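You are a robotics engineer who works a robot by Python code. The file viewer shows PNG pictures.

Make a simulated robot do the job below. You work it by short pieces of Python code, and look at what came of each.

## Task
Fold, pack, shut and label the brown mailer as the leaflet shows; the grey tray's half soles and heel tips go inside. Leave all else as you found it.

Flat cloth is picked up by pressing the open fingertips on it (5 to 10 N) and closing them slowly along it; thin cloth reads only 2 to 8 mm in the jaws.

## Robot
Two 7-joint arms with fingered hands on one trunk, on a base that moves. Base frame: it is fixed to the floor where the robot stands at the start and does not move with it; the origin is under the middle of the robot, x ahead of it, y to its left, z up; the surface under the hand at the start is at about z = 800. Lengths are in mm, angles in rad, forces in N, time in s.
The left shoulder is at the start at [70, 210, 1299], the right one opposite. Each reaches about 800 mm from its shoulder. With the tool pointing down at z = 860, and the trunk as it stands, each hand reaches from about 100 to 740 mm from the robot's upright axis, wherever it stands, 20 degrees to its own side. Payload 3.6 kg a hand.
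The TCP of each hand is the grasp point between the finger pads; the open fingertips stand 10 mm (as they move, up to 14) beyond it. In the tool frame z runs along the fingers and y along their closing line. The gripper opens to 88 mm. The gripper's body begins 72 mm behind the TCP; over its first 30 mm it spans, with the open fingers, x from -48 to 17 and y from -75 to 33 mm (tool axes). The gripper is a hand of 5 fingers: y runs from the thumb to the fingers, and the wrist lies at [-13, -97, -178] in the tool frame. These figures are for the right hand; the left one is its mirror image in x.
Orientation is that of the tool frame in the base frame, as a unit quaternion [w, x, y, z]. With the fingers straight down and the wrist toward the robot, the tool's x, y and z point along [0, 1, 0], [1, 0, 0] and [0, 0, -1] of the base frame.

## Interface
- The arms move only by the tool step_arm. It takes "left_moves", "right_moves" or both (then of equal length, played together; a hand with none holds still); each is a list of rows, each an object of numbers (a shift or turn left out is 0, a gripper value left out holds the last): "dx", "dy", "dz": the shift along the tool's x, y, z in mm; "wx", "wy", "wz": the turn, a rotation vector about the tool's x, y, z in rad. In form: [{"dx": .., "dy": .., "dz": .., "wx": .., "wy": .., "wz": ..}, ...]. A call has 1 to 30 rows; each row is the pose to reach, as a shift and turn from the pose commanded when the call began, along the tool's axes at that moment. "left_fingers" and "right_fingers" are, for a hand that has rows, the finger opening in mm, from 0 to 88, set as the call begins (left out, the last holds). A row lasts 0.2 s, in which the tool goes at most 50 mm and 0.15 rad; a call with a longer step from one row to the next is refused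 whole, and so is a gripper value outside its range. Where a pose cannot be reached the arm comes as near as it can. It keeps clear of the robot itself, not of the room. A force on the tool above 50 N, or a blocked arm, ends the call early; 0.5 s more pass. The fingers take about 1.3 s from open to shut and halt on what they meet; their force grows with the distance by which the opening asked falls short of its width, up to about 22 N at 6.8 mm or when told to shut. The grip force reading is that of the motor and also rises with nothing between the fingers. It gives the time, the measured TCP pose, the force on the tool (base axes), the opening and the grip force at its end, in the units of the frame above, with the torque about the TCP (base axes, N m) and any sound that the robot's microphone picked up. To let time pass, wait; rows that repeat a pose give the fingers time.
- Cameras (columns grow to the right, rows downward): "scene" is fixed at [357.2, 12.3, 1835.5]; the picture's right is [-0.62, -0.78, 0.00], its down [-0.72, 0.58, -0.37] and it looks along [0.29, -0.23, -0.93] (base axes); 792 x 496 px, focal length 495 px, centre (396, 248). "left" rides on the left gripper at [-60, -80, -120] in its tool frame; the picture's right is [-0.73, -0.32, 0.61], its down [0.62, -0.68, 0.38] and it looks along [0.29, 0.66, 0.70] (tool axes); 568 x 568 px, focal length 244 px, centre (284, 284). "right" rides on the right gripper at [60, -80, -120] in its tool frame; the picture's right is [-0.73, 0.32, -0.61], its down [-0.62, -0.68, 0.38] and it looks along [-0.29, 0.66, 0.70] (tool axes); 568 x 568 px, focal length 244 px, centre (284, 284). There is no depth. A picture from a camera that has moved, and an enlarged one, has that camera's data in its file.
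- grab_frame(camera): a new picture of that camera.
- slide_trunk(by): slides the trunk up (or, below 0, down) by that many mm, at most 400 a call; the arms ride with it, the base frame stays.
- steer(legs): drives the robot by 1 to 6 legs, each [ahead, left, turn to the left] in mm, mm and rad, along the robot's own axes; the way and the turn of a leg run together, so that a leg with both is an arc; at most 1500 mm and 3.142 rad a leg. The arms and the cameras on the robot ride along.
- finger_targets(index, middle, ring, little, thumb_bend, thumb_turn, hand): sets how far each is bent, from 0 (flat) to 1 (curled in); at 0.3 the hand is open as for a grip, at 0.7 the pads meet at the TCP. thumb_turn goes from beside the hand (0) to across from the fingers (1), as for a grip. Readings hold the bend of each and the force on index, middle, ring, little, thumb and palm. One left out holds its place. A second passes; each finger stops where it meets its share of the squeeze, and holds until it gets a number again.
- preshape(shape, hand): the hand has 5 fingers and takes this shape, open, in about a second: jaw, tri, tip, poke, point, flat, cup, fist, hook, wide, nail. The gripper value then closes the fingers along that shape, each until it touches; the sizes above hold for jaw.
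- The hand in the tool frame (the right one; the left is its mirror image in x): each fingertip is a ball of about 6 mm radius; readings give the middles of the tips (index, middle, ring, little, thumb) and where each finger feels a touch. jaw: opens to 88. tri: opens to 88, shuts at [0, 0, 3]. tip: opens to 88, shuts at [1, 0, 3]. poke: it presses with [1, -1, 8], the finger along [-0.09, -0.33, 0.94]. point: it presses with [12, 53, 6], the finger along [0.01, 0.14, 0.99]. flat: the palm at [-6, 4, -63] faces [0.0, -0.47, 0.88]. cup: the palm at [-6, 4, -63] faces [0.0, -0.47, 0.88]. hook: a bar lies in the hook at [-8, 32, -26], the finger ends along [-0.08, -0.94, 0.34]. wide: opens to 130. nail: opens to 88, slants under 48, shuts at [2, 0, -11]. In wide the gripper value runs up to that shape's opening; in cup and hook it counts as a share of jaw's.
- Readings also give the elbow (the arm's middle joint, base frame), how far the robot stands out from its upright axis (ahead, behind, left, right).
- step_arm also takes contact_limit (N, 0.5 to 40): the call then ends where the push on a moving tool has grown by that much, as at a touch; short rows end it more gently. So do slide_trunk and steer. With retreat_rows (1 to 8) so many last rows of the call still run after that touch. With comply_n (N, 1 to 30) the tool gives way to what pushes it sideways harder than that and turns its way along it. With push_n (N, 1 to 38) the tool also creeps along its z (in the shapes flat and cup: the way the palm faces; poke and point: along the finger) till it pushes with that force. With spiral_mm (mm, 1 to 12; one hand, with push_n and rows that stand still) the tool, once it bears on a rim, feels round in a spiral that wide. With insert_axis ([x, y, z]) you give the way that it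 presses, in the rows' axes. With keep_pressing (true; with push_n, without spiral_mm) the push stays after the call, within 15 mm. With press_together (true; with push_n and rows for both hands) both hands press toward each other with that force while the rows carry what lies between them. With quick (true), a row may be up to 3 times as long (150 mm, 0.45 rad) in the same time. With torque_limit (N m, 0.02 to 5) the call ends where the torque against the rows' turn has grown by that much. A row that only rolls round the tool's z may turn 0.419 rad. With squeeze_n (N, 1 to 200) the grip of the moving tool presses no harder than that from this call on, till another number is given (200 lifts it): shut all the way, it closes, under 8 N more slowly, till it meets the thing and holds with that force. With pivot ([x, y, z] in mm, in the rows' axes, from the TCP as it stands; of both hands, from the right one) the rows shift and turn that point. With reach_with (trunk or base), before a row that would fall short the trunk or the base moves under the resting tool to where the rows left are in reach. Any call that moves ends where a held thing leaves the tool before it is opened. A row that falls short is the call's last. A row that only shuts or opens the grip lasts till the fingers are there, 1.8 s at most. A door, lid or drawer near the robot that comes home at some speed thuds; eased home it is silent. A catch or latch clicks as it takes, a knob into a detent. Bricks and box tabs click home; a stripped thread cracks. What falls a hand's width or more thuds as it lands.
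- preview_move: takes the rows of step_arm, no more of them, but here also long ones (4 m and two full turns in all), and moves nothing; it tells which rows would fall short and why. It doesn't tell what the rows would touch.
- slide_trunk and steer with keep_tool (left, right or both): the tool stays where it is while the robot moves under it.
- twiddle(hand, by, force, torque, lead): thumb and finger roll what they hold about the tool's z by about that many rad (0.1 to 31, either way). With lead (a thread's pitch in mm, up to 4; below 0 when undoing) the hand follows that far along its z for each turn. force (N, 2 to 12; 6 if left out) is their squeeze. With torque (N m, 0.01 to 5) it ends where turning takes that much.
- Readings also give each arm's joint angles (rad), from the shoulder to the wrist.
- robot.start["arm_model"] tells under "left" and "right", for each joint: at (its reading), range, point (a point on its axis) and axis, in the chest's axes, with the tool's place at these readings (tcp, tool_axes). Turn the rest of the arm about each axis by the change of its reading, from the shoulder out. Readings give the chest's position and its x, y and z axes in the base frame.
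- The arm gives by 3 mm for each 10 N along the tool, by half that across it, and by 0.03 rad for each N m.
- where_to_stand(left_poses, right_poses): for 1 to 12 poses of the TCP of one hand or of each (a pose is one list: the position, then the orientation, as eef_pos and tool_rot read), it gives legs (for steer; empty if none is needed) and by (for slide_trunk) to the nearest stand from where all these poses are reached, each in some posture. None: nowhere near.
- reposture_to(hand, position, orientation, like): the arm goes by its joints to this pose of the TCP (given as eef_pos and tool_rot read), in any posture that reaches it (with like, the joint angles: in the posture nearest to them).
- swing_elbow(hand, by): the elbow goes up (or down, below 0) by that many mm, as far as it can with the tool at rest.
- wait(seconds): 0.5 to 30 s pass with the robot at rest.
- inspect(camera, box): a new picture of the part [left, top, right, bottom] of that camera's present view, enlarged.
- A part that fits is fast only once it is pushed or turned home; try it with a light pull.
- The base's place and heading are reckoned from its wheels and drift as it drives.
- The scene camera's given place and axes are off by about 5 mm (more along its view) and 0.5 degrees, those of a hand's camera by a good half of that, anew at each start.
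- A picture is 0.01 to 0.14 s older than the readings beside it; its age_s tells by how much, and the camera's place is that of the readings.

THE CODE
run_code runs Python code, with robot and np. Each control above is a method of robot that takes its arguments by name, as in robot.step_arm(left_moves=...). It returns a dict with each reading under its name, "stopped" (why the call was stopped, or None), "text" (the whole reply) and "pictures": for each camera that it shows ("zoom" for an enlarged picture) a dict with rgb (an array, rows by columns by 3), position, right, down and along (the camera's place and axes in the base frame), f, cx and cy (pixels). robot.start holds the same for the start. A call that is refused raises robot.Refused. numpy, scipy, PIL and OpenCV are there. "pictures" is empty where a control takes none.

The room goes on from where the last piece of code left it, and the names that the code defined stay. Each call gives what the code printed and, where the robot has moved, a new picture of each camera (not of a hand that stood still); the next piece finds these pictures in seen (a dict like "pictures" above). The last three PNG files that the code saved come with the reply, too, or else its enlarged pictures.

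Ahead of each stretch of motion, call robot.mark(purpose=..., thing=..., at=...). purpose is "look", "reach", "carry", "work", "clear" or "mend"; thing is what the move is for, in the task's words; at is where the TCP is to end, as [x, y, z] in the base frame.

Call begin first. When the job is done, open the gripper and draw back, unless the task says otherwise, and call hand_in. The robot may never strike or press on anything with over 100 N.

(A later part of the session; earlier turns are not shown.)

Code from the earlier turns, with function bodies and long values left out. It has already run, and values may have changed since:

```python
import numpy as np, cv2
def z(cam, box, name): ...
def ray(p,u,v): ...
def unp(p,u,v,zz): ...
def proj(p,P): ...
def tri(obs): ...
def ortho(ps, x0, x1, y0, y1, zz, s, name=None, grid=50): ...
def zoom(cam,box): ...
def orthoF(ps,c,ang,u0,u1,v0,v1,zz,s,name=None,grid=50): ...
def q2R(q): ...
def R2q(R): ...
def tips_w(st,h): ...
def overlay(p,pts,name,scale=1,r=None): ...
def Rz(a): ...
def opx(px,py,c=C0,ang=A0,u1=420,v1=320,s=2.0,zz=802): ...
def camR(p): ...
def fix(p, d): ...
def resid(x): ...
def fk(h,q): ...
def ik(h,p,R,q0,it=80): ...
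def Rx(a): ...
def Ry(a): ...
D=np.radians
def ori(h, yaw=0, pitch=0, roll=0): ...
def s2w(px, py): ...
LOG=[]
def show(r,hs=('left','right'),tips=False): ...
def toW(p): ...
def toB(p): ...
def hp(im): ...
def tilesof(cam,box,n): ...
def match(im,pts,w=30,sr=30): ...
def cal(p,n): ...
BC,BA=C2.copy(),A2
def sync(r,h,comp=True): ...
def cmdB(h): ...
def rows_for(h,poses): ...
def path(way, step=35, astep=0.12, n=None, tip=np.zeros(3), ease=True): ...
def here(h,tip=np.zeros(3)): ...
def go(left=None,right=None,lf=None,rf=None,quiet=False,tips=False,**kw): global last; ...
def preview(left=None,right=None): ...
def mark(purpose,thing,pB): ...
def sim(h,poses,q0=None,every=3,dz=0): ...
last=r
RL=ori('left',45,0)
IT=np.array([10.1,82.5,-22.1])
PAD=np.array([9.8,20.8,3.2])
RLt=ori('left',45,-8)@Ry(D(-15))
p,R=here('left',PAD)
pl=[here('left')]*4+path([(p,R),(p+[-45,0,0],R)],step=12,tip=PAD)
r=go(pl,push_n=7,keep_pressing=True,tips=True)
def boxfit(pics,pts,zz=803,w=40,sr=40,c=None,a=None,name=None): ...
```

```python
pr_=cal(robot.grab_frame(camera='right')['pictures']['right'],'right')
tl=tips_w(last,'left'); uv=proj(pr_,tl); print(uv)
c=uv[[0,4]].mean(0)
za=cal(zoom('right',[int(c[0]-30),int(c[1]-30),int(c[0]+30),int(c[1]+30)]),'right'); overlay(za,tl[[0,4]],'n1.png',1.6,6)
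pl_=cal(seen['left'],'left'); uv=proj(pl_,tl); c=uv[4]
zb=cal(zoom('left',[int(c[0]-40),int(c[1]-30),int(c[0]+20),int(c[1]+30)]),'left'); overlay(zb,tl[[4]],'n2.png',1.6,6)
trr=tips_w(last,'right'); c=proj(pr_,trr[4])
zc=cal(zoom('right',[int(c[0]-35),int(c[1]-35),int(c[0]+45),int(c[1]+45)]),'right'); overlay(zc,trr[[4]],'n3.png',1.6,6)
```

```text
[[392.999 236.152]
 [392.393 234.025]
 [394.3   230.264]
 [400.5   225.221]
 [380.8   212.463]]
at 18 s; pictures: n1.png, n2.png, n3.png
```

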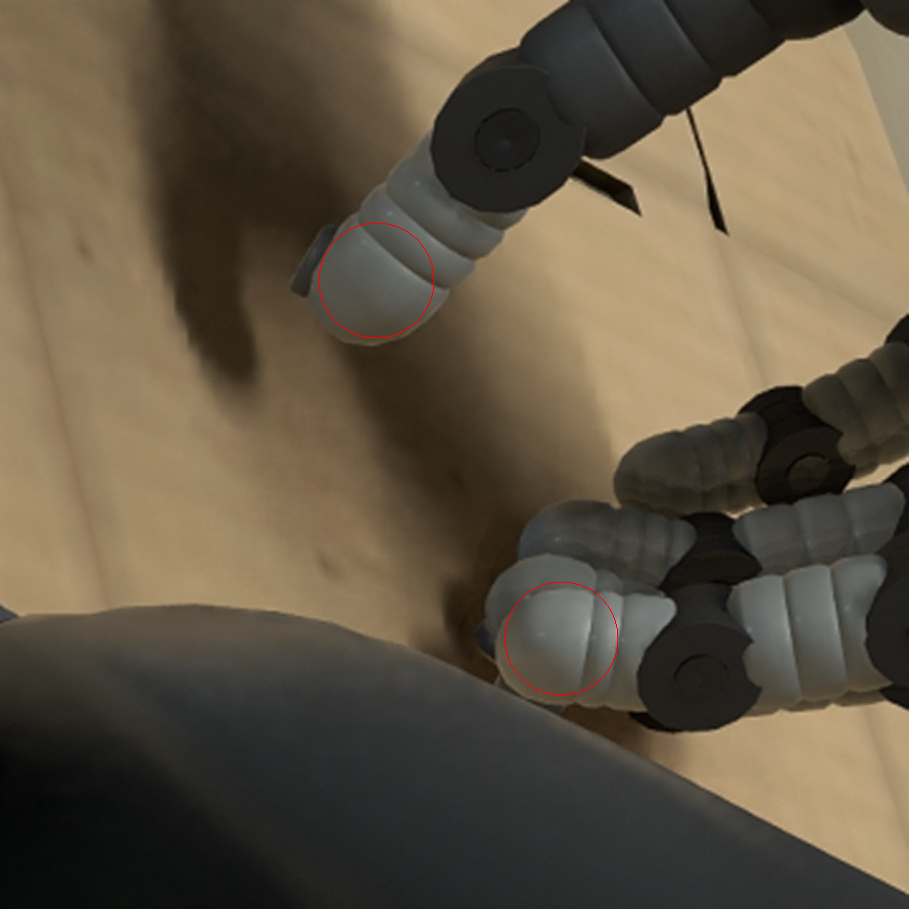

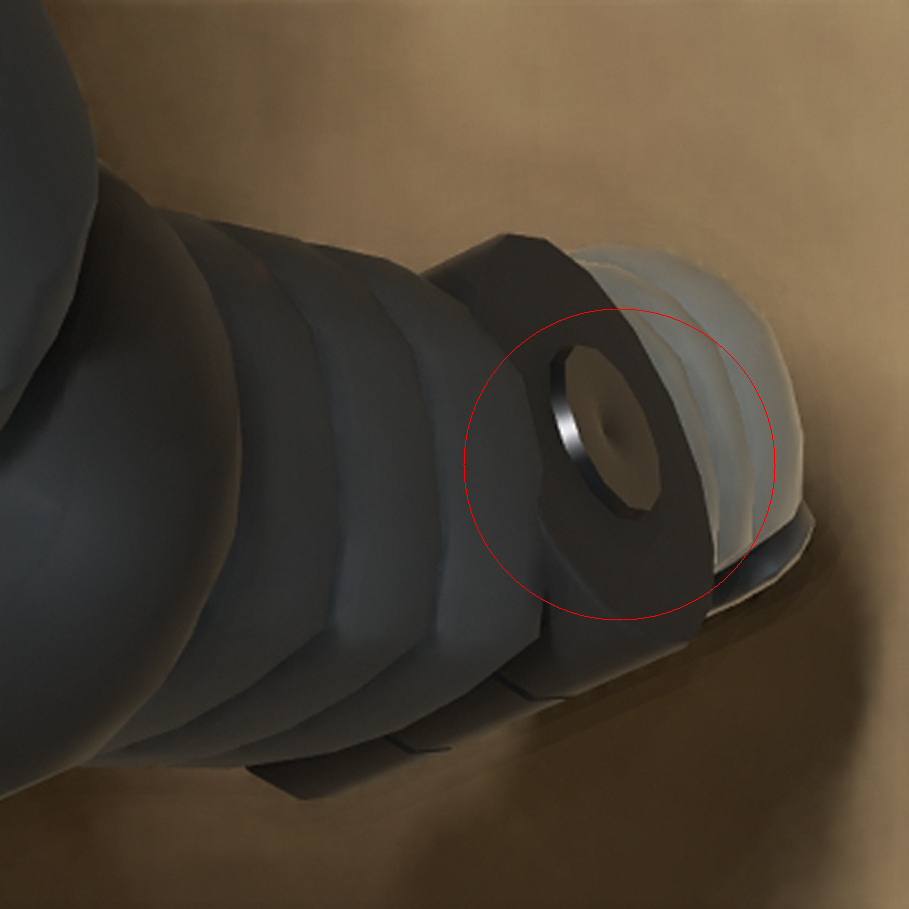

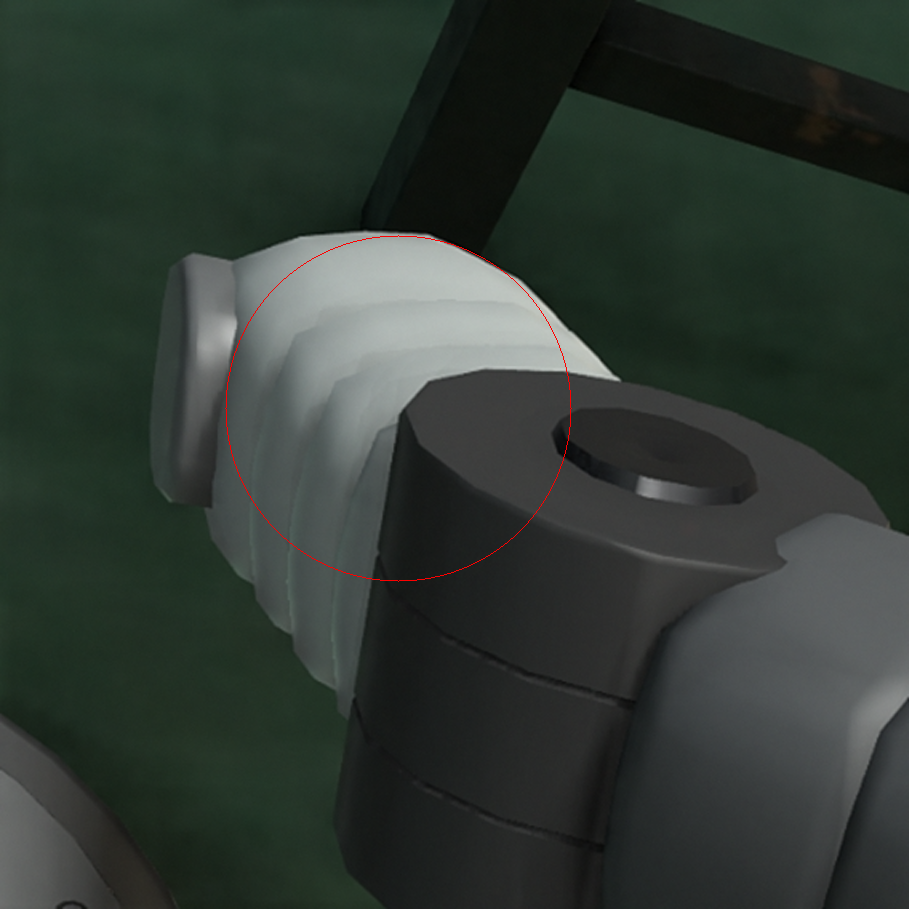

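```python
RF=Ry(D(25))@ori('right',30,-5)
pr=path([here('right',IT),((-200,-48,845),RF),((-166,-45,812),RF)],tip=IT)
p,R=here('left')
pl=path([(p,R),(p+[20,0,8],RL),((12,45,814),RL)],n=len(pr))
sim('right',pr); preview(pl,pr)
```

```text
0 [-0.43  0.99 -0.76  2.41  0.19 -0.88  0.24] 0.0 0.0 elb [-455. -443. 1121.] wr [-320. -196. 1042.]
3 [-0.06  1.   -1.06  2.42  0.29 -1.09  0.59] 0.0 0.0 elb [-394. -442. 1111.] wr [-294. -173. 1055.]
6 [ 0.41  0.94 -1.41  2.32  0.54 -1.18  0.93] 0.0 0.0 elb [-311. -429. 1114.] wr [-246. -150. 1054.]
8 [ 0.53  0.88 -1.5   2.15  0.6  -1.07  0.9 ] 0.0 0.0 elb [-286. -416. 1112.] wr [-213. -147. 1022.]
every row is in reach
left fingertips at the last pose, as now bent (base frame): [[632.0, -21.0, 811.0], [644.0, -14.0, 810.0], [656.0, -6.0, 814.0], [667.0, 0.0, 824.0], [613.0, 18.0, 811.0]]
right fingertips at the last pose, as now bent (base frame): [[430.0, -49.0, 812.0], [374.0, -97.0, 870.0], [378.0, -110.0, 872.0], [381.0, -119.0, 873.0], [339.0, -19.0, 883.0]]
at 18 s; pictures: scene
```

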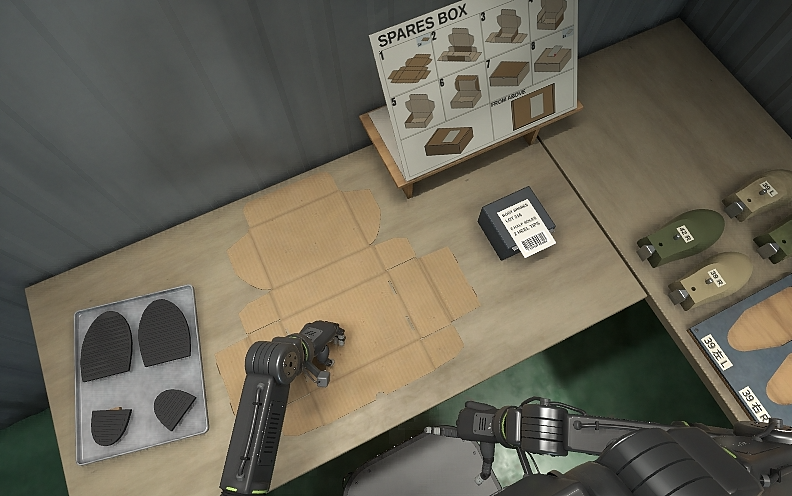

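```python
mark('reach','brown mailer, front wall',pr[-1][0])
go(pl,pr,quiet=True)
mark('work','brown mailer, floor held',[12,45,812])
go([here('left')]*4,push_n=10,keep_pressing=True)
mark('reach','brown mailer, front wall',pr[-1][0])
r=go(right=path([here('right',IT),((-164,-45,802),RF)],tip=IT,n=6,ease=False),contact_limit=1.5,tips=True)
print(r['right_fingertips'][0])
```

```text
t=21.7 stopped=None
 left: pB=[ 12.6  43.8 811.9] fB=[-0.5 -0.  11.3] w=29.8 ff=[6.7, 1.2, 0.0, 0.0, 3.5, 0.0] q=[ 0.3   0.26 -0.69  1.49  0.51 -0.93 -0.2 ]
 right: pB=[-236.3  -95.2  826.7] fB=[-0.  -0.8 -0.4] w=104.3 ff=[0.0, 0.0, 0.1, 0.0, 0.0, 0.0] q=[-0.02  0.72 -0.86  2.15  0.52 -1.3   0.52]
  left_mean force: [-0.07, 0.22, 9.06]
  left_still pressing with: 10
  left_touch: [[-7.6, 20.5, 9.6], [8.6, 18.0, 9.4], None, None, [-2.3, -25.4, 10.6]]
  right_mean force: [0.04, -0.22, -0.01]
  left joints allow a turn about the tool's z of: [1.571, -0.873]
t=23.7 stopped=stopped in row 6 (right hand): the force on the tool changed by as much as was asked; the commanded pose now lies on the row's line, as far along as the tool got
 left: pB=[ 12.6  44.3 812.1] fB=[ 0.7  1.1 12. ] w=29.1 ff=[2.6, 1.9, 0.0, 0.0, 6.4, 0.0] q=[ 0.3   0.26 -0.69  1.49  0.51 -0.92 -0.2 ]
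   tipsB=[(23.9, 26.5, 807.8), (34.1, 35.5, 809.7), (44.3, 45.1, 811.8), (54.6, 53.9, 822.3), (-2.9, 59.7, 809.2)]
 right: pB=[-232.8  -96.   818.5] fB=[0.9 0.3 0. ] w=106.5 ff=[0.0, 0.1, 0.0, 0.0, 0.0, 0.0] q=[ 0.02  0.74 -0.92  2.12  0.53 -1.25  0.54]
   tipsB=[(-162.1, -43.0, 805.5), (-209.4, -103.5, 862.2), (-203.6, -115.5, 864.4), (-198.3, -123.9, 864.4), (-260.3, -35.6, 875.7)]
  left_still pressing with: 10
  left_touch: [[-9.1, 23.5, 10.1], [7.6, 20.1, 9.9], None, None, [-3.3, -25.2, 10.2]]
  right joints allow a turn about the tool's z of: [0.349, -3.491]
  stopped in row 6 (right hand): the force on the tool changed by as much as was asked; the commanded pose now lies on the row's line, as far along as the tool got
[10.8, 84.9, -25.6]
at 24 s; pictures: scene, right, left
```

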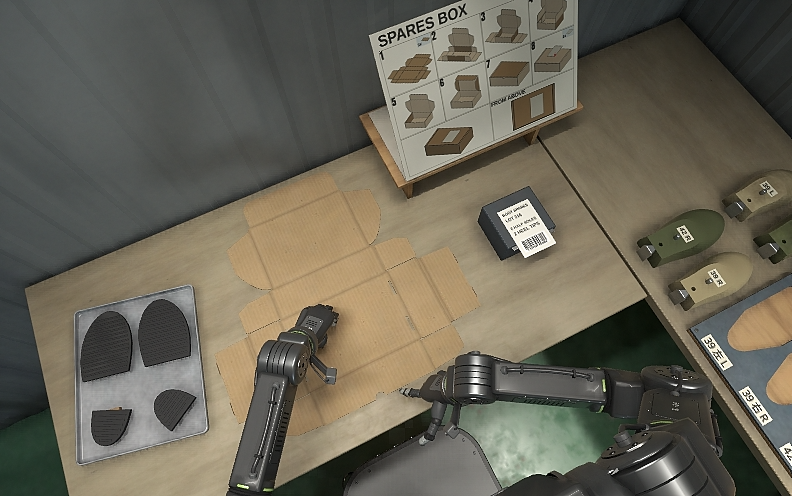

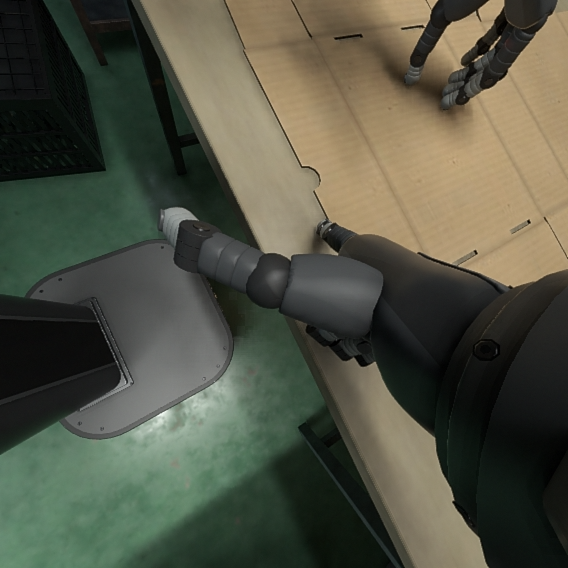

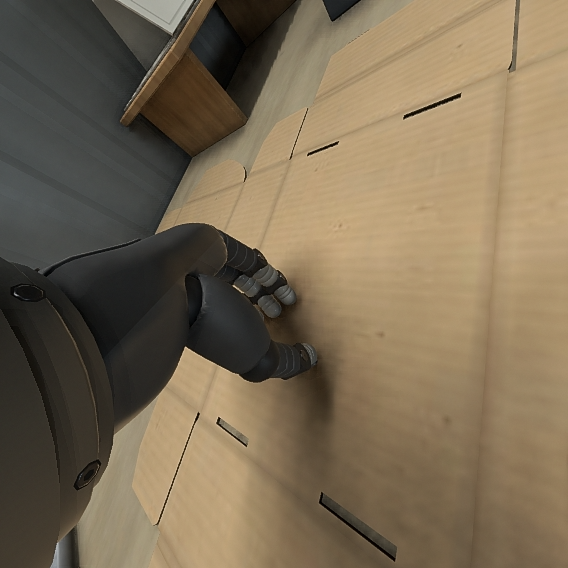

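```python
def zoomat(cam,PB,half=30,name=None,pts=None,scale=1):
    p=cal(robot.grab_frame(camera=cam)['pictures'][cam],cam); c=proj(p,toW(PB))
    h,w=p['rgb'].shape[:2]; hx=half*w/h
    l=int(np.clip(c[0]-hx,0,w-2*hx)); t=int(np.clip(c[1]-half,0,h-2*half))
    q=cal(zoom(cam,[l,t,int(l+2*hx),int(t+2*half)]),cam)
    if name: overlay(q,[] if pts is None else pts,name,scale,6)
    return q
def tipB(h,i=0): return toB(tips_w(last,h)[i])
mark('work','brown mailer, front wall',[-225,-96,818])
p,R=here('right',IT)
r=go(right=path([(p,R),(p+[14,0,-0.5],R)],tip=IT,n=7,ease=False),contact_limit=4,tips=True)
print(r['right_fingertips'][0],r['right_bend'])
zoomat('right',tipB('right'),25,'a.png');
```

```text
t=25.1 stopped=stopped in row 5 (right hand): the force on the tool changed by as much as was asked; the commanded pose now lies on the row's line, as far along as the tool got
 left: pB=[ 11.3  46.4 812.7] fB=[-0.3  1.7 10.8] w=29.9 ff=[3.8, 0.5, 0.1, 0.1, 5.9, 0.0] q=[ 0.3   0.26 -0.69  1.49  0.51 -0.93 -0.2 ]
   tipsB=[(22.5, 28.2, 809.6), (32.8, 37.6, 810.2), (43.0, 47.2, 812.4), (53.4, 55.9, 822.9), (-3.5, 61.6, 810.5)]
 right: pB=[-228.   -92.6  819.7] fB=[-0.6  0.9  3.2] w=104.7 ff=[3.0, 0.1, 0.0, 0.0, 0.1, 0.0] q=[ 0.03  0.74 -0.91  2.11  0.54 -1.25  0.53]
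   tipsB=[(-162.0, -46.1, 803.0), (-205.0, -100.3, 863.5), (-199.2, -112.4, 865.7), (-193.8, -120.8, 865.7), (-256.3, -32.8, 877.1)]
  left_still pressing with: 10
  left_touch: [[-7.9, 22.4, 9.8], [6.7, 20.0, 10.3], None, None, [-2.7, -24.3, 10.3]]
  right_touch: [[4.5, 82.1, -15.8], None, None, None, None]
  right joints allow a turn about the tool's z of: [0.349, -3.316]
  stopped in row 5 (right hand): the force on the tool changed by as much as was asked; the commanded pose now lies on the row's line, as far along as the tool got
[5.9, 80.0, -18.9] [0.01, 1.0, 1.0, 1.0, 0.37, 0.22]
at 25 s; pictures: scene, right, a.png
```

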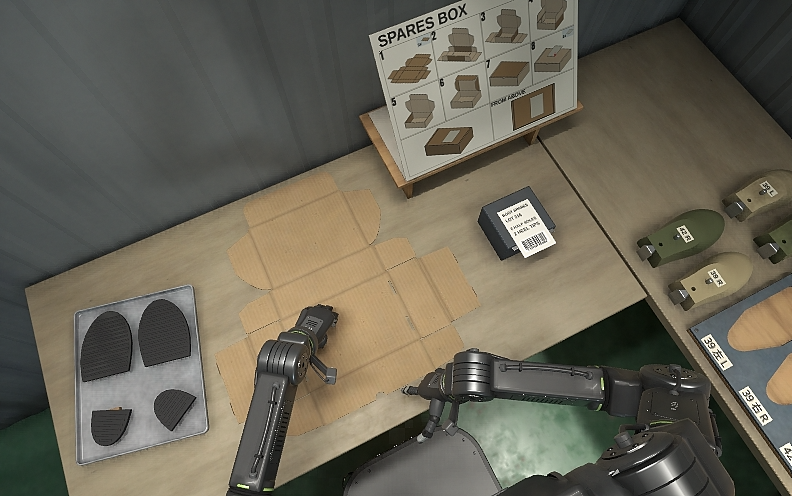

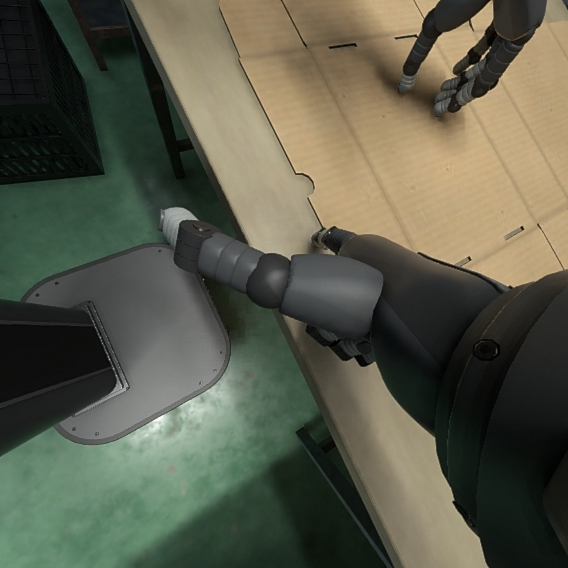

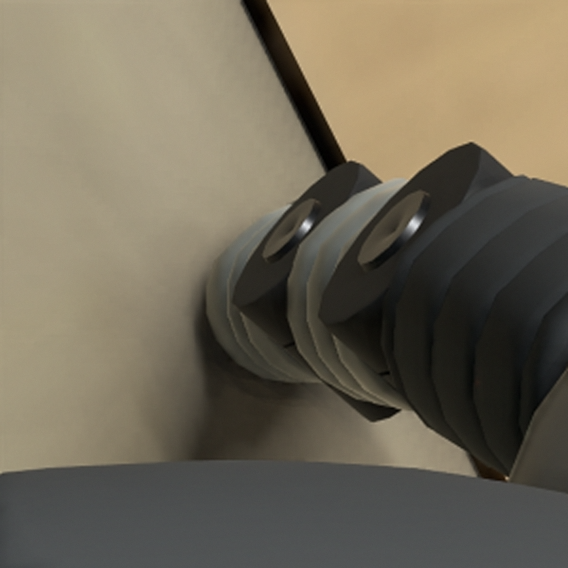

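```python
RF=ori('right',8,-22)
p,R=here('right',IT); print(p)
pr=path([(p,R),((-163,-43,810),ori('right',18,-25)),((-163,-43,807.3),RF)],tip=IT,astep=0.08)
mark('mend','brown mailer, front wall',pr[-1][0])
r=go(right=pr,quiet=True); print(tipB('right'),r['right_fingertips'][0],r['right_finger forces'],r['right_joint angles'])
p,R=here('right',IT)
r=go(right=path([(p,R),(p+[12,0,0],R)],tip=IT,n=8,ease=False),contact_limit=4,tips=True)
print(r['right_fingertips'][0],r['right_bend'],here('right',IT)[0])
zoomat('right',tipB('right'),25,'a.png');zoomat('left',tipB('right'),25,'b.png');
```

```text
[-160.577  -41.082  805.658]
[-161.375  -46.579  805.589] [9.7, 83.4, -23.1] [0.0, 0.0, 0.0, 0.1, 0.0, 0.0] [0.705, 0.653, -1.861, 2.166, 0.265, -1.412, 1.646]
t=29.2 stopped=stopped in row 7 (right hand): the force on the tool changed by as much as was asked; the commanded pose now lies on the row's line, as far along as the tool got
 left: pB=[ 12.3  43.1 812.2] fB=[ 2.  -1.8  9.5] w=30.0 ff=[0.5, 2.3, 0.1, 0.0, 7.4, 0.1] q=[ 0.3   0.26 -0.69  1.49  0.51 -0.93 -0.19]
   tipsB=[(23.5, 24.9, 809.1), (33.5, 34.8, 809.1), (43.9, 43.9, 811.9), (54.3, 52.6, 822.5), (-2.8, 58.8, 809.6)]
 right: pB=[-240.1  -67.6  816.7] fB=[-4.3  0.7  0.9] w=104.2 ff=[3.9, 0.0, 0.0, 0.0, 0.0, 0.0] q=[ 0.71  0.65 -1.85  2.15  0.28 -1.4   1.63]
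   tipsB=[(-158.4, -45.8, 805.9), (-225.6, -73.2, 864.3), (-224.7, -85.7, 869.3), (-222.8, -95.3, 871.6), (-249.9, 8.9, 858.2)]
  left_still pressing with: 10
  left_touch: [[-8.5, 21.5, 9.7], [7.9, 18.3, 9.6], None, None, [-3.2, -24.3, 10.2]]
  right_touch: [[10.1, 87.5, -22.4], None, None, None, None]
  right joints allow a turn about the tool's z of: [0.0, -1.222]
  stopped in row 7 (right hand): the force on the tool changed by as much as was asked; the commanded pose now lies on the row's line, as far along as the tool got
[10.5, 81.6, -22.3] [0.0, 1.0, 1.0, 1.0, 0.37, 0.22] [-157.596  -46.06   805.338]
at 29 s; pictures: scene, right, a.png, b.png
```

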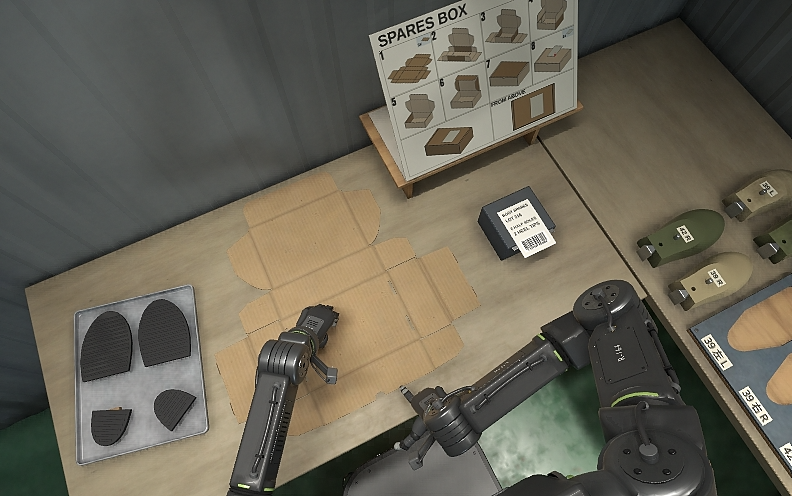

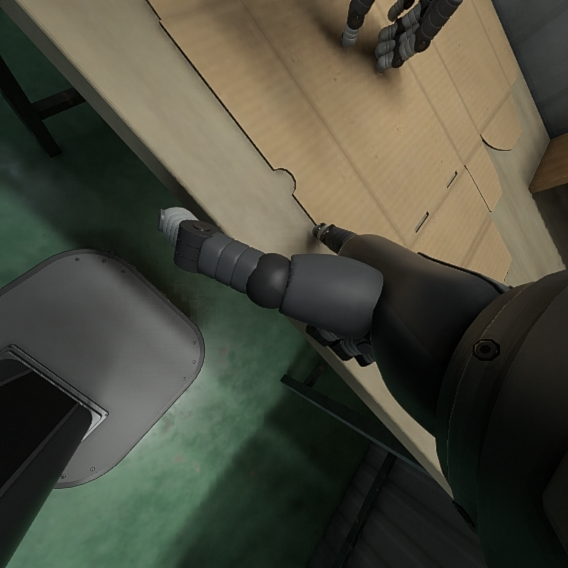

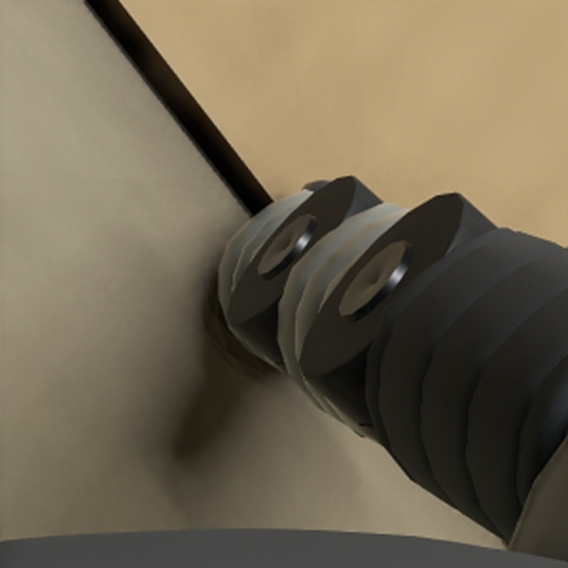

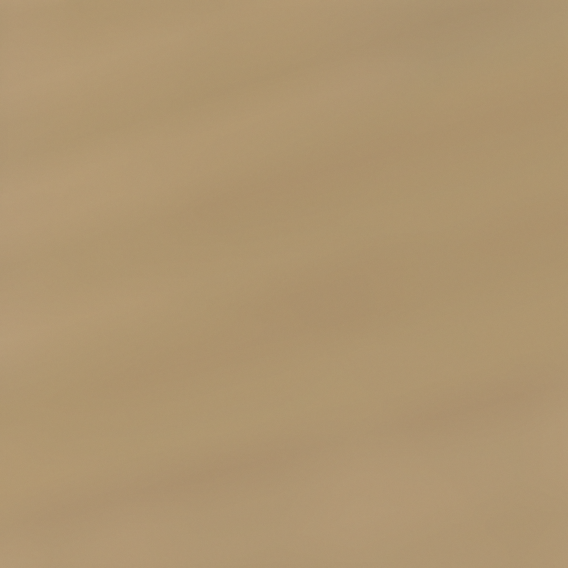

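```python
p,R=here('right',IT)
Hf=np.array([-81.5,0,802.])
d=p-Hf; r0=np.hypot(d[0],d[2]); a0=np.arctan2(d[2],-d[0]); print(r0,np.degrees(a0))
def arcF(a,rad,v): return np.array([Hf[0]-rad*np.cos(a),v,Hf[2]+rad*np.sin(a)])
way=[(p,R),(arcF(a0+D(1),r0-0.7,p[1]),ori('right',8,-14)),(arcF(a0+D(5),r0-0.7,p[1]),ori('right',8,-7)),(arcF(a0+D(14),r0-0.7,p[1]),ori('right',8,0))]
pr=path(way,tip=IT,n=12)
mark('work','brown mailer, front wall',pr[-1][0])
r=go(right=pr,tips=True)
print(r['right_fingertips'][0],r['right_bend'],here('right',IT)[0])
zoomat('right',tipB('right'),25,'a.png');
```

```text
76.16907119323227 2.511676899361057
t=32.2 stopped=None
 left: pB=[ 12.9  44.4 813.5] fB=[-0.  -1.2 10.5] w=30.9 ff=[0.1, 0.4, 0.1, 0.0, 10.5, 0.0] q=[ 0.3   0.26 -0.69  1.49  0.51 -0.93 -0.19]
   tipsB=[(24.1, 26.2, 810.4), (34.2, 36.0, 810.3), (44.6, 45.2, 813.1), (54.9, 53.9, 823.6), (-3.1, 60.8, 810.8)]
 right: pB=[-232.7  -67.1  801.6] fB=[-0.1  0.4  0.1] w=103.3 ff=[0.0, 0.0, 0.0, 0.0, 0.0, 0.0] q=[ 0.43  0.69 -1.81  2.12 -0.38 -1.41  1.7 ]
   tipsB=[(-154.8, -46.9, 822.4), (-237.4, -75.8, 850.7), (-238.4, -88.6, 854.9), (-237.5, -98.3, 857.1), (-258.1, 6.9, 840.9)]
  left_still pressing with: 10
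  left_touch: [None, None, None, None, [-2.5, -25.2, 10.5]]
  right joints allow a turn about the tool's z of: [0.0, -1.745]
[9.9, 79.9, -20.7] [0.0, 1.0, 1.0, 1.0, 0.37, 0.22] [-153.857  -46.06   823.449]
at 32 s; pictures: scene, right, a.png
```

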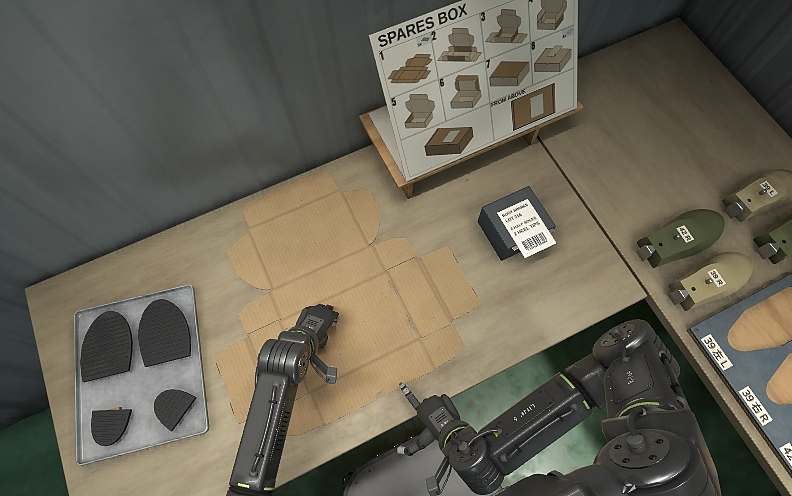

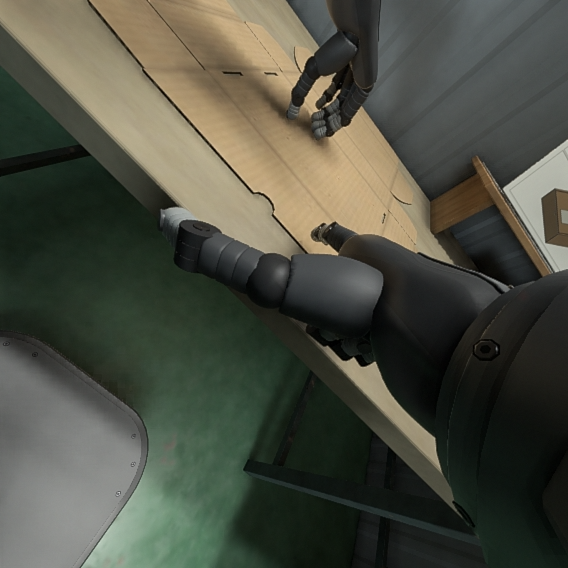

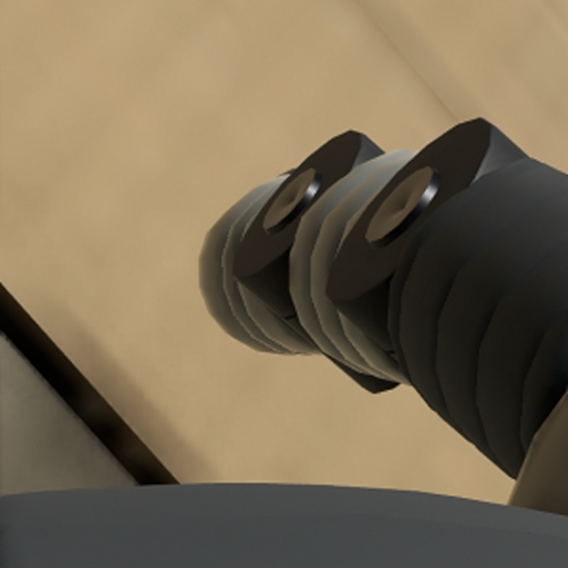

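```python
PTS=[(43,-119),(-43,-119),(83,-197),(-83,-197),(153,-120),(76,-272),(-76,-272),(310,-115),(310,115),(76,272),(153,120),(-150,0),(-146,-175)]
sc=[cal(seen['scene'],'scene')]+tilesof('scene',[200,160,500,450],(2,3))
m=boxfit(sc,PTS,name='f_scene.png')
```

```text
[[  43.   -119.      0.5     0.      0.97]
 [ -43.   -119.      0.5     0.      0.98]
 [  83.   -197.      0.5     0.5     0.98]
 [ -83.   -197.      0.5     0.      0.99]
 [ 153.   -120.      0.5     0.5     0.99]
 [  76.   -272.      0.5     0.      0.94]
 [ -76.   -272.      1.      0.      0.94]
 [ 310.   -115.      0.5     0.5     0.97]
 [ 310.    115.      0.      0.5     0.96]
 [  76.    272.      0.      0.      0.93]
 [ 153.    120.      0.      0.      0.99]
 [-150.      0.      0.5     0.      0.96]
 [-146.   -175.      0.5     0.      0.97]]
at 32 s; pictures: f_scene.png
```

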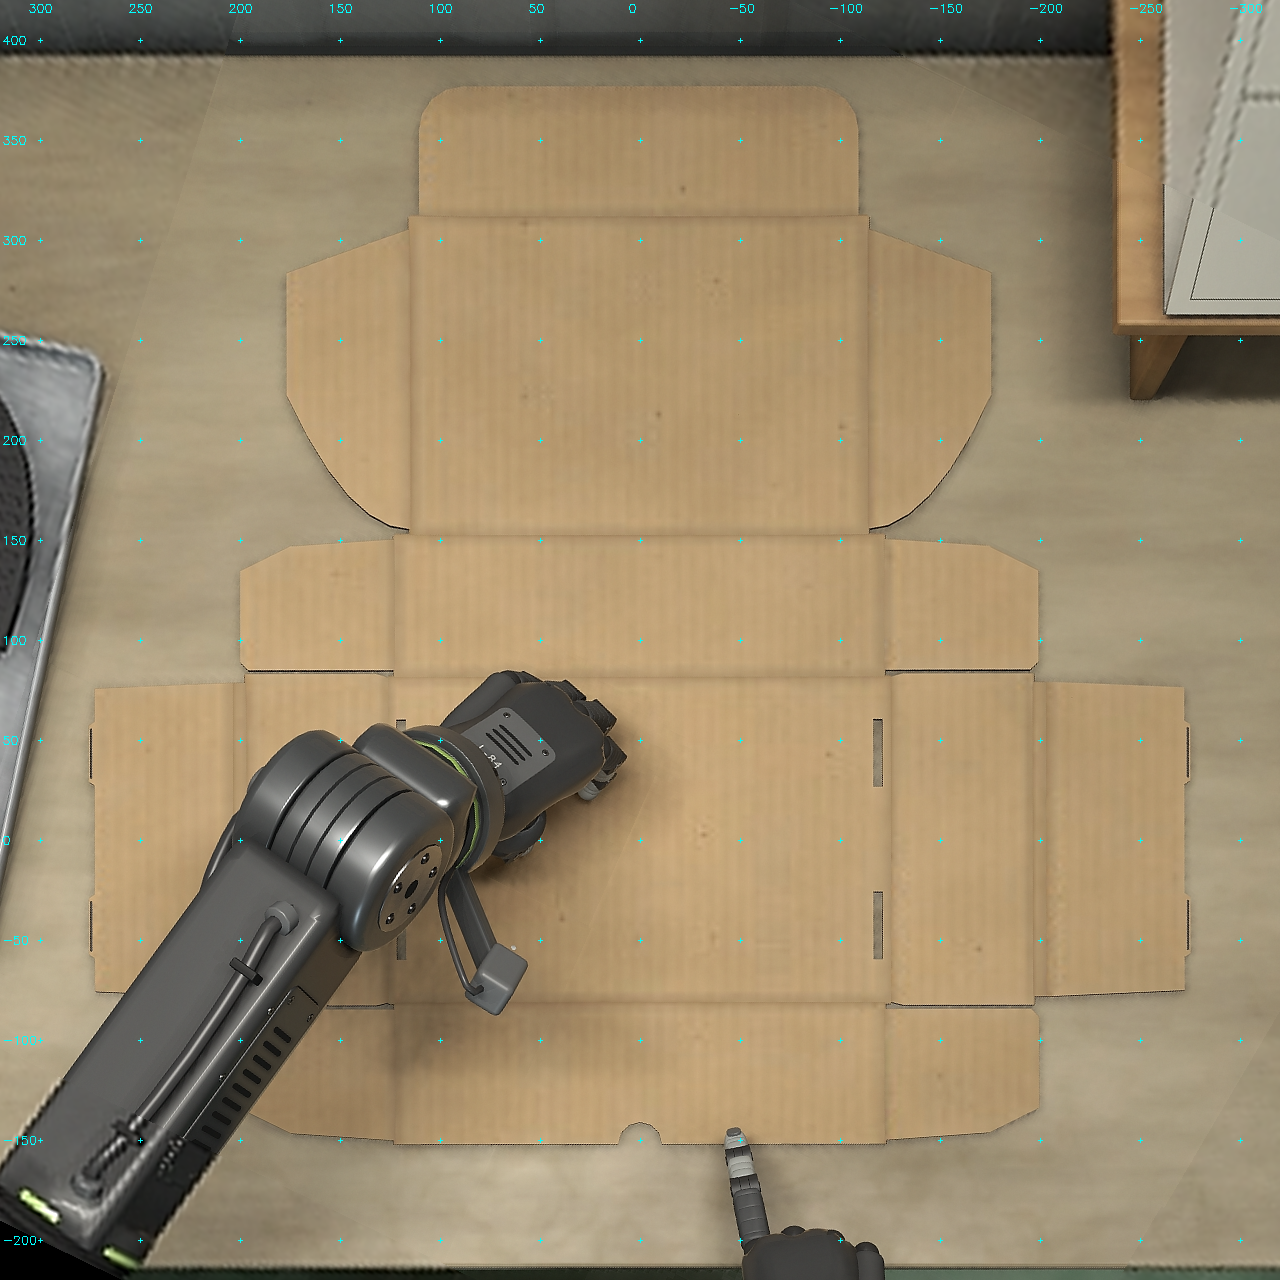

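```python
RN=ori('right',20,10)
pr=path([here('right'),((-190,-50,835),ori('right',16,5)),((-148,-42,845),RN)])
sim('right',pr); 
mark('mend','brown mailer, front wall',pr[-1][0])
go(right=pr,quiet=True)
r=robot.preshape(shape='nail',hand='right'); last=r
print(r['right_fingertips'],r['right_width'])
r=go(right=path([here('right'),((-148,-42,815),RN)],n=6),rf=30,tips=True)
print(r['right_fingertips'],r['right_width'])
zoomat('right',tipB('right',4),45,'a.png',tips_w(last,'right')[[0,4]],1.6);
```

```text
0 [ 0.03  0.69 -1.32  2.15 -0.46 -1.25  1.32] 0.0 0.0 elb [-384. -372. 1046.] wr [-320.  -92.  989.]
3 [-0.19  0.56 -0.92  2.15 -0.4  -1.02  0.87] 0.0 0.0 elb [-431. -342. 1029.] wr [-276.  -95. 1005.]
4 [-0.17  0.55 -0.88  2.13 -0.37 -0.96  0.82] 0.0 0.0 elb [-426. -339. 1027.] wr [-262.  -97. 1003.]
[[0.8, 50.4, 1.2], [-7.1, -4.1, -39.5], [-21.2, -7.5, -46.6], [-30.3, -7.2, -52.9], [4.2, -50.3, 2.1]] 80.0
t=37.2 stopped=None
 left: pB=[ 12.8  44.4 813.6] fB=[-0.3 -1.3  9.7] w=29.6 ff=[1.8, 1.3, 0.0, 0.0, 7.7, 0.0] q=[ 0.3   0.26 -0.69  1.49  0.51 -0.93 -0.19]
   tipsB=[(23.7, 25.5, 810.8), (35.0, 36.6, 810.6), (44.5, 45.2, 813.3), (54.8, 54.0, 823.8), (-2.8, 60.6, 810.4)]
 right: pB=[-144.9  -41.6  815.2] fB=[-0.6 -0.  -0.4] w=30.1 ff=[0.0, 0.1, 0.0, 0.0, 0.0, 0.0] q=[ 0.46  0.69 -1.65  2.02 -0.42 -1.12  1.49]
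   tipsB=[(-127.7, -34.5, 830.1), (-151.4, -52.1, 854.7), (-151.0, -66.0, 859.4), (-149.8, -76.6, 865.9), (-168.1, -48.5, 823.4)]
  left_still pressing with: 10
  left_touch: [[-8.2, 22.9, 10.1], [7.1, 19.7, 10.2], None, None, [-2.8, -25.6, 9.9]]
  right joints allow a turn about the tool's z of: [1.222, -1.571]
[[0.8, 20.9, -11.4], [-7.8, -2.6, -40.6], [-21.0, -6.1, -45.9], [-31.4, -7.4, -52.7], [1.3, -22.3, -12.3]] 30.1
at 37 s; pictures: scene, right, a.png
```

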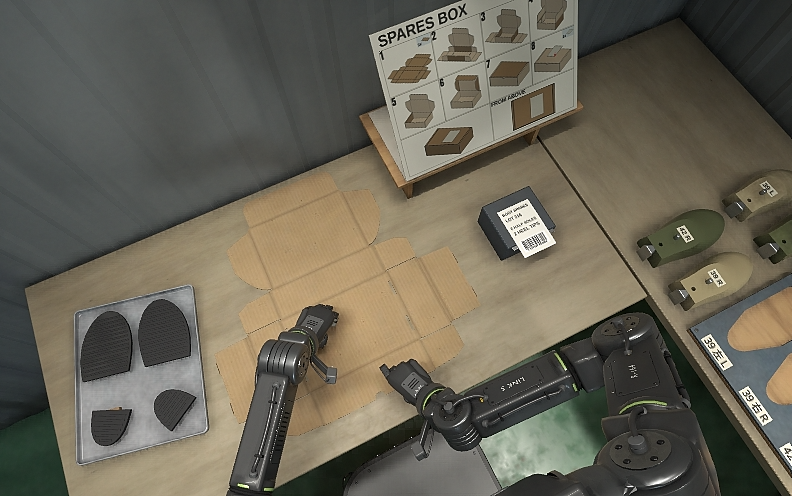

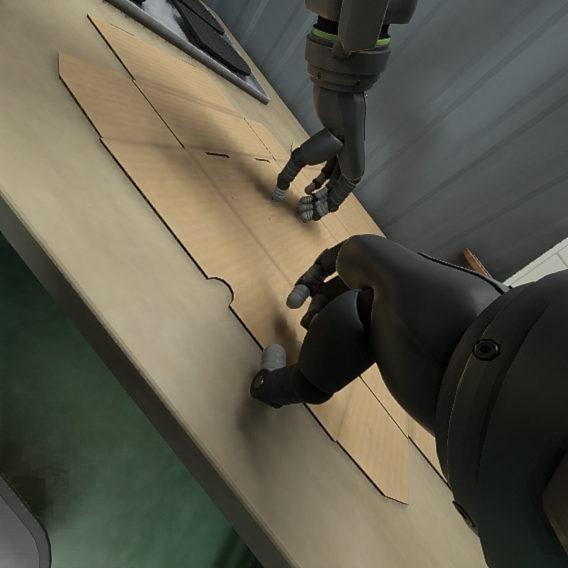

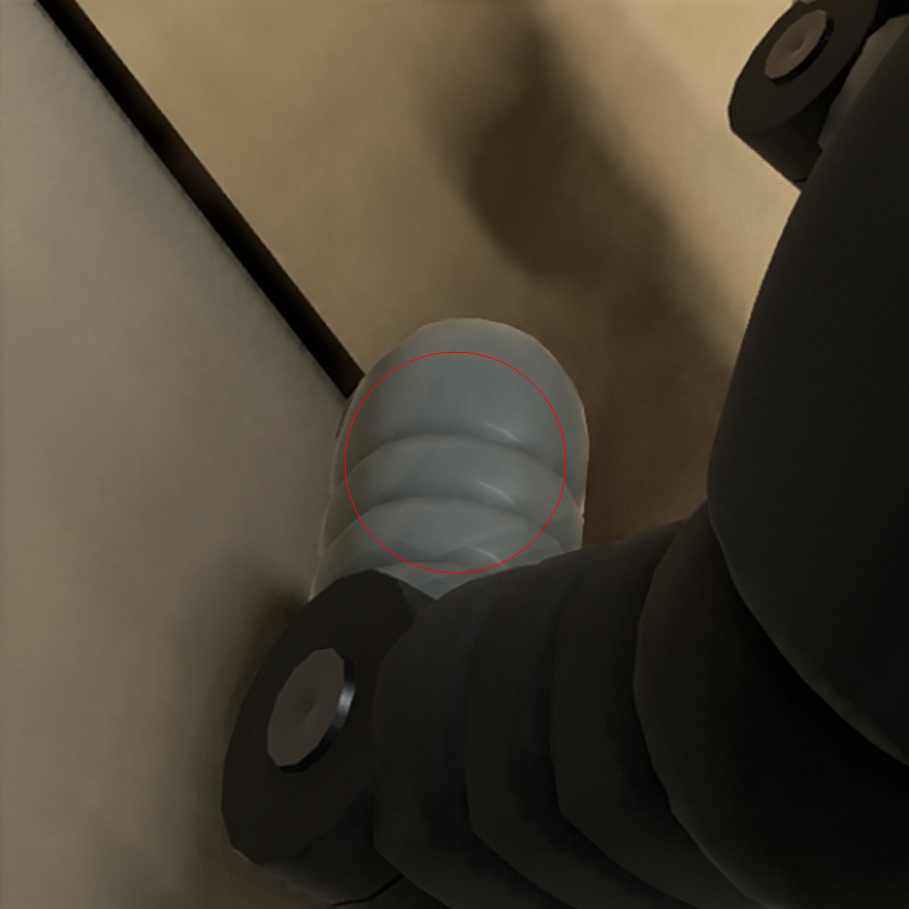

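```python
q=zoomat('right',tipB('right',4),45)
def in_tool(q,u,v,h,xplane):
    R=q2R(last[h+'_tool_rot']);p=np.array(last[h+'_eef_pos'])
    o=R.T@(q['position']-p); d=R.T@ray(q,u,v); return o+d*(xplane-o[0])/d[0]
for xp in (8,10,12): print(in_tool(q,310/1.6,710/1.6,'right',xp))
print(in_tool(q,457/1.6,443/1.6,'right',1.3))
print(in_tool(q,797/1.6,45/1.6,'right',8))
q2=zoomat('scene',tipB('right',4),40,'b.png')
```

```text
[  8.    -41.005 -20.921]
[ 10.    -42.54  -24.847]
[ 12.    -44.075 -28.773]
[  1.3   -20.99  -11.732]
[  8.     -9.446 -41.489]
at 37 s; pictures: b.png
```

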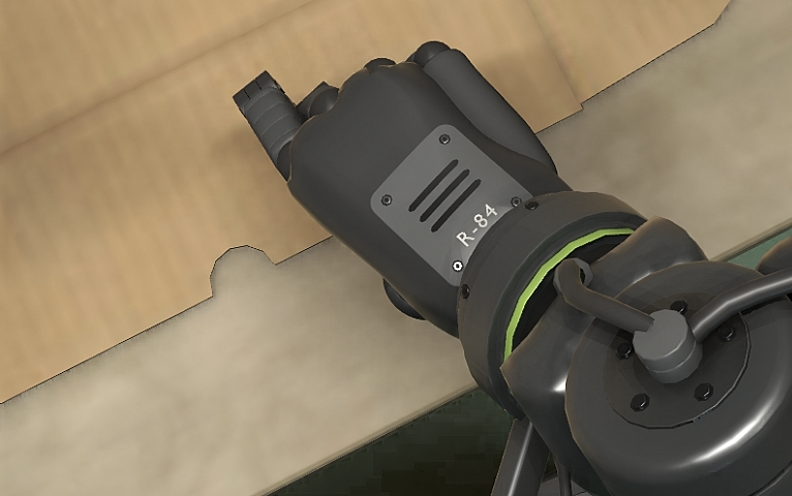

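```python
TN=np.array([1.3,-21.8,-12.0])
p,R=here('right',TN); print(p)
mark('reach','brown mailer, front wall',[-140,-42,800])
r=go(right=path([(p,R),((-165,p[1],803),R)],tip=TN,n=9,ease=False),contact_limit=2,tips=True)
print(r['right_fingertips'][4],here('right',TN)[0])
p,R=here('right',TN)
mark('work','brown mailer, front wall',[-130,-42,800])
r=go(right=path([(p,R),(p+[16,0,-0.5],R)],tip=TN,n=10,ease=False),contact_limit=5,tips=True)
print(r['right_fingertips'][4],here('right',TN)[0])
zoomat('right',tipB('right',4),45,'a.png',None,1.6);
```

```text
[-170.577  -48.834  823.032]
t=39.5 stopped=stopped in row 9 (right hand): the force on the tool changed by as much as was asked; the commanded pose now lies on the row's line, as far along as the tool got
 left: pB=[ 12.7  44.3 813.3] fB=[ 0.2 -1.4  9.5] w=31.9 ff=[0.0, 2.3, 0.1, 0.0, 7.2, 0.1] q=[ 0.3   0.26 -0.69  1.49  0.51 -0.93 -0.19]
   tipsB=[(23.1, 26.6, 810.0), (35.7, 35.9, 810.4), (44.4, 45.1, 813.0), (54.7, 53.9, 823.5), (-2.6, 59.7, 812.0)]
 right: pB=[-140.9  -43.3  799. ] fB=[0.2 0.8 2.3] w=29.9 ff=[0.1, 0.1, 0.0, 0.0, 1.6, 0.1] q=[ 0.45  0.68 -1.64  1.95 -0.44 -1.07  1.51]
   tipsB=[(-123.6, -36.2, 813.8), (-147.2, -53.8, 838.5), (-146.9, -67.7, 843.2), (-145.7, -78.4, 849.6), (-162.6, -49.7, 806.8)]
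  left_still pressing with: 10
  left_touch: [None, [6.1, 19.7, 10.1], None, None, [-2.4, -25.2, 10.0]]
  right_touch: [None, None, None, None, [-0.8, -22.7, -4.7]]
  right joints allow a turn about the tool's z of: [1.222, -1.745]
  stopped in row 9 (right hand): the force on the tool changed by as much as was asked; the commanded pose now lies on the row's line, as far along as the tool got
[1.3, -20.9, -11.6] [-163.478  -50.007  807.066]
t=41.3 stopped=stopped in row 6 (right hand): the force on the tool changed by as much as was asked; the commanded pose now lies on the row's line, as far along as the tool got
 left: pB=[ 12.7  44.5 813.4] fB=[-0.1  0.1  8.8] w=30.2 ff=[4.7, 0.1, 0.0, 0.0, 5.2, 0.0] q=[ 0.3   0.26 -0.69  1.49  0.51 -0.93 -0.2 ]
   tipsB=[(23.1, 25.3, 810.6), (34.8, 37.0, 810.3), (44.4, 45.3, 813.2), (54.6, 54.1, 823.7), (-2.6, 59.9, 812.0)]
 right: pB=[-134.9  -41.5  800. ] fB=[-1.2 -0.1  2.5] w=31.0 ff=[0.0, 0.0, 0.1, 0.0, 2.7, 0.1] q=[ 0.46  0.67 -1.63  1.94 -0.42 -1.06  1.5 ]
   tipsB=[(-117.6, -34.4, 814.7), (-141.0, -52.0, 839.6), (-140.6, -65.9, 844.2), (-139.4, -76.5, 850.7), (-158.5, -48.7, 806.2)]
  left_still pressing with: 10
  left_touch: [[-8.3, 22.1, 10.0], None, None, None, [-2.9, -24.9, 9.7]]
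  right_touch: [None, None, None, None, [-0.9, -21.7, -4.9]]
  right joints allow a turn about the tool's z of: [1.222, -1.745]
  stopped in row 6 (right hand): the force on the tool changed by as much as was asked; the commanded pose now lies on the row's line, as far along as the tool got
[1.2, -23.2, -10.2] [-157.467  -48.2    808.231]
at 41 s; pictures: scene, right, a.png
```

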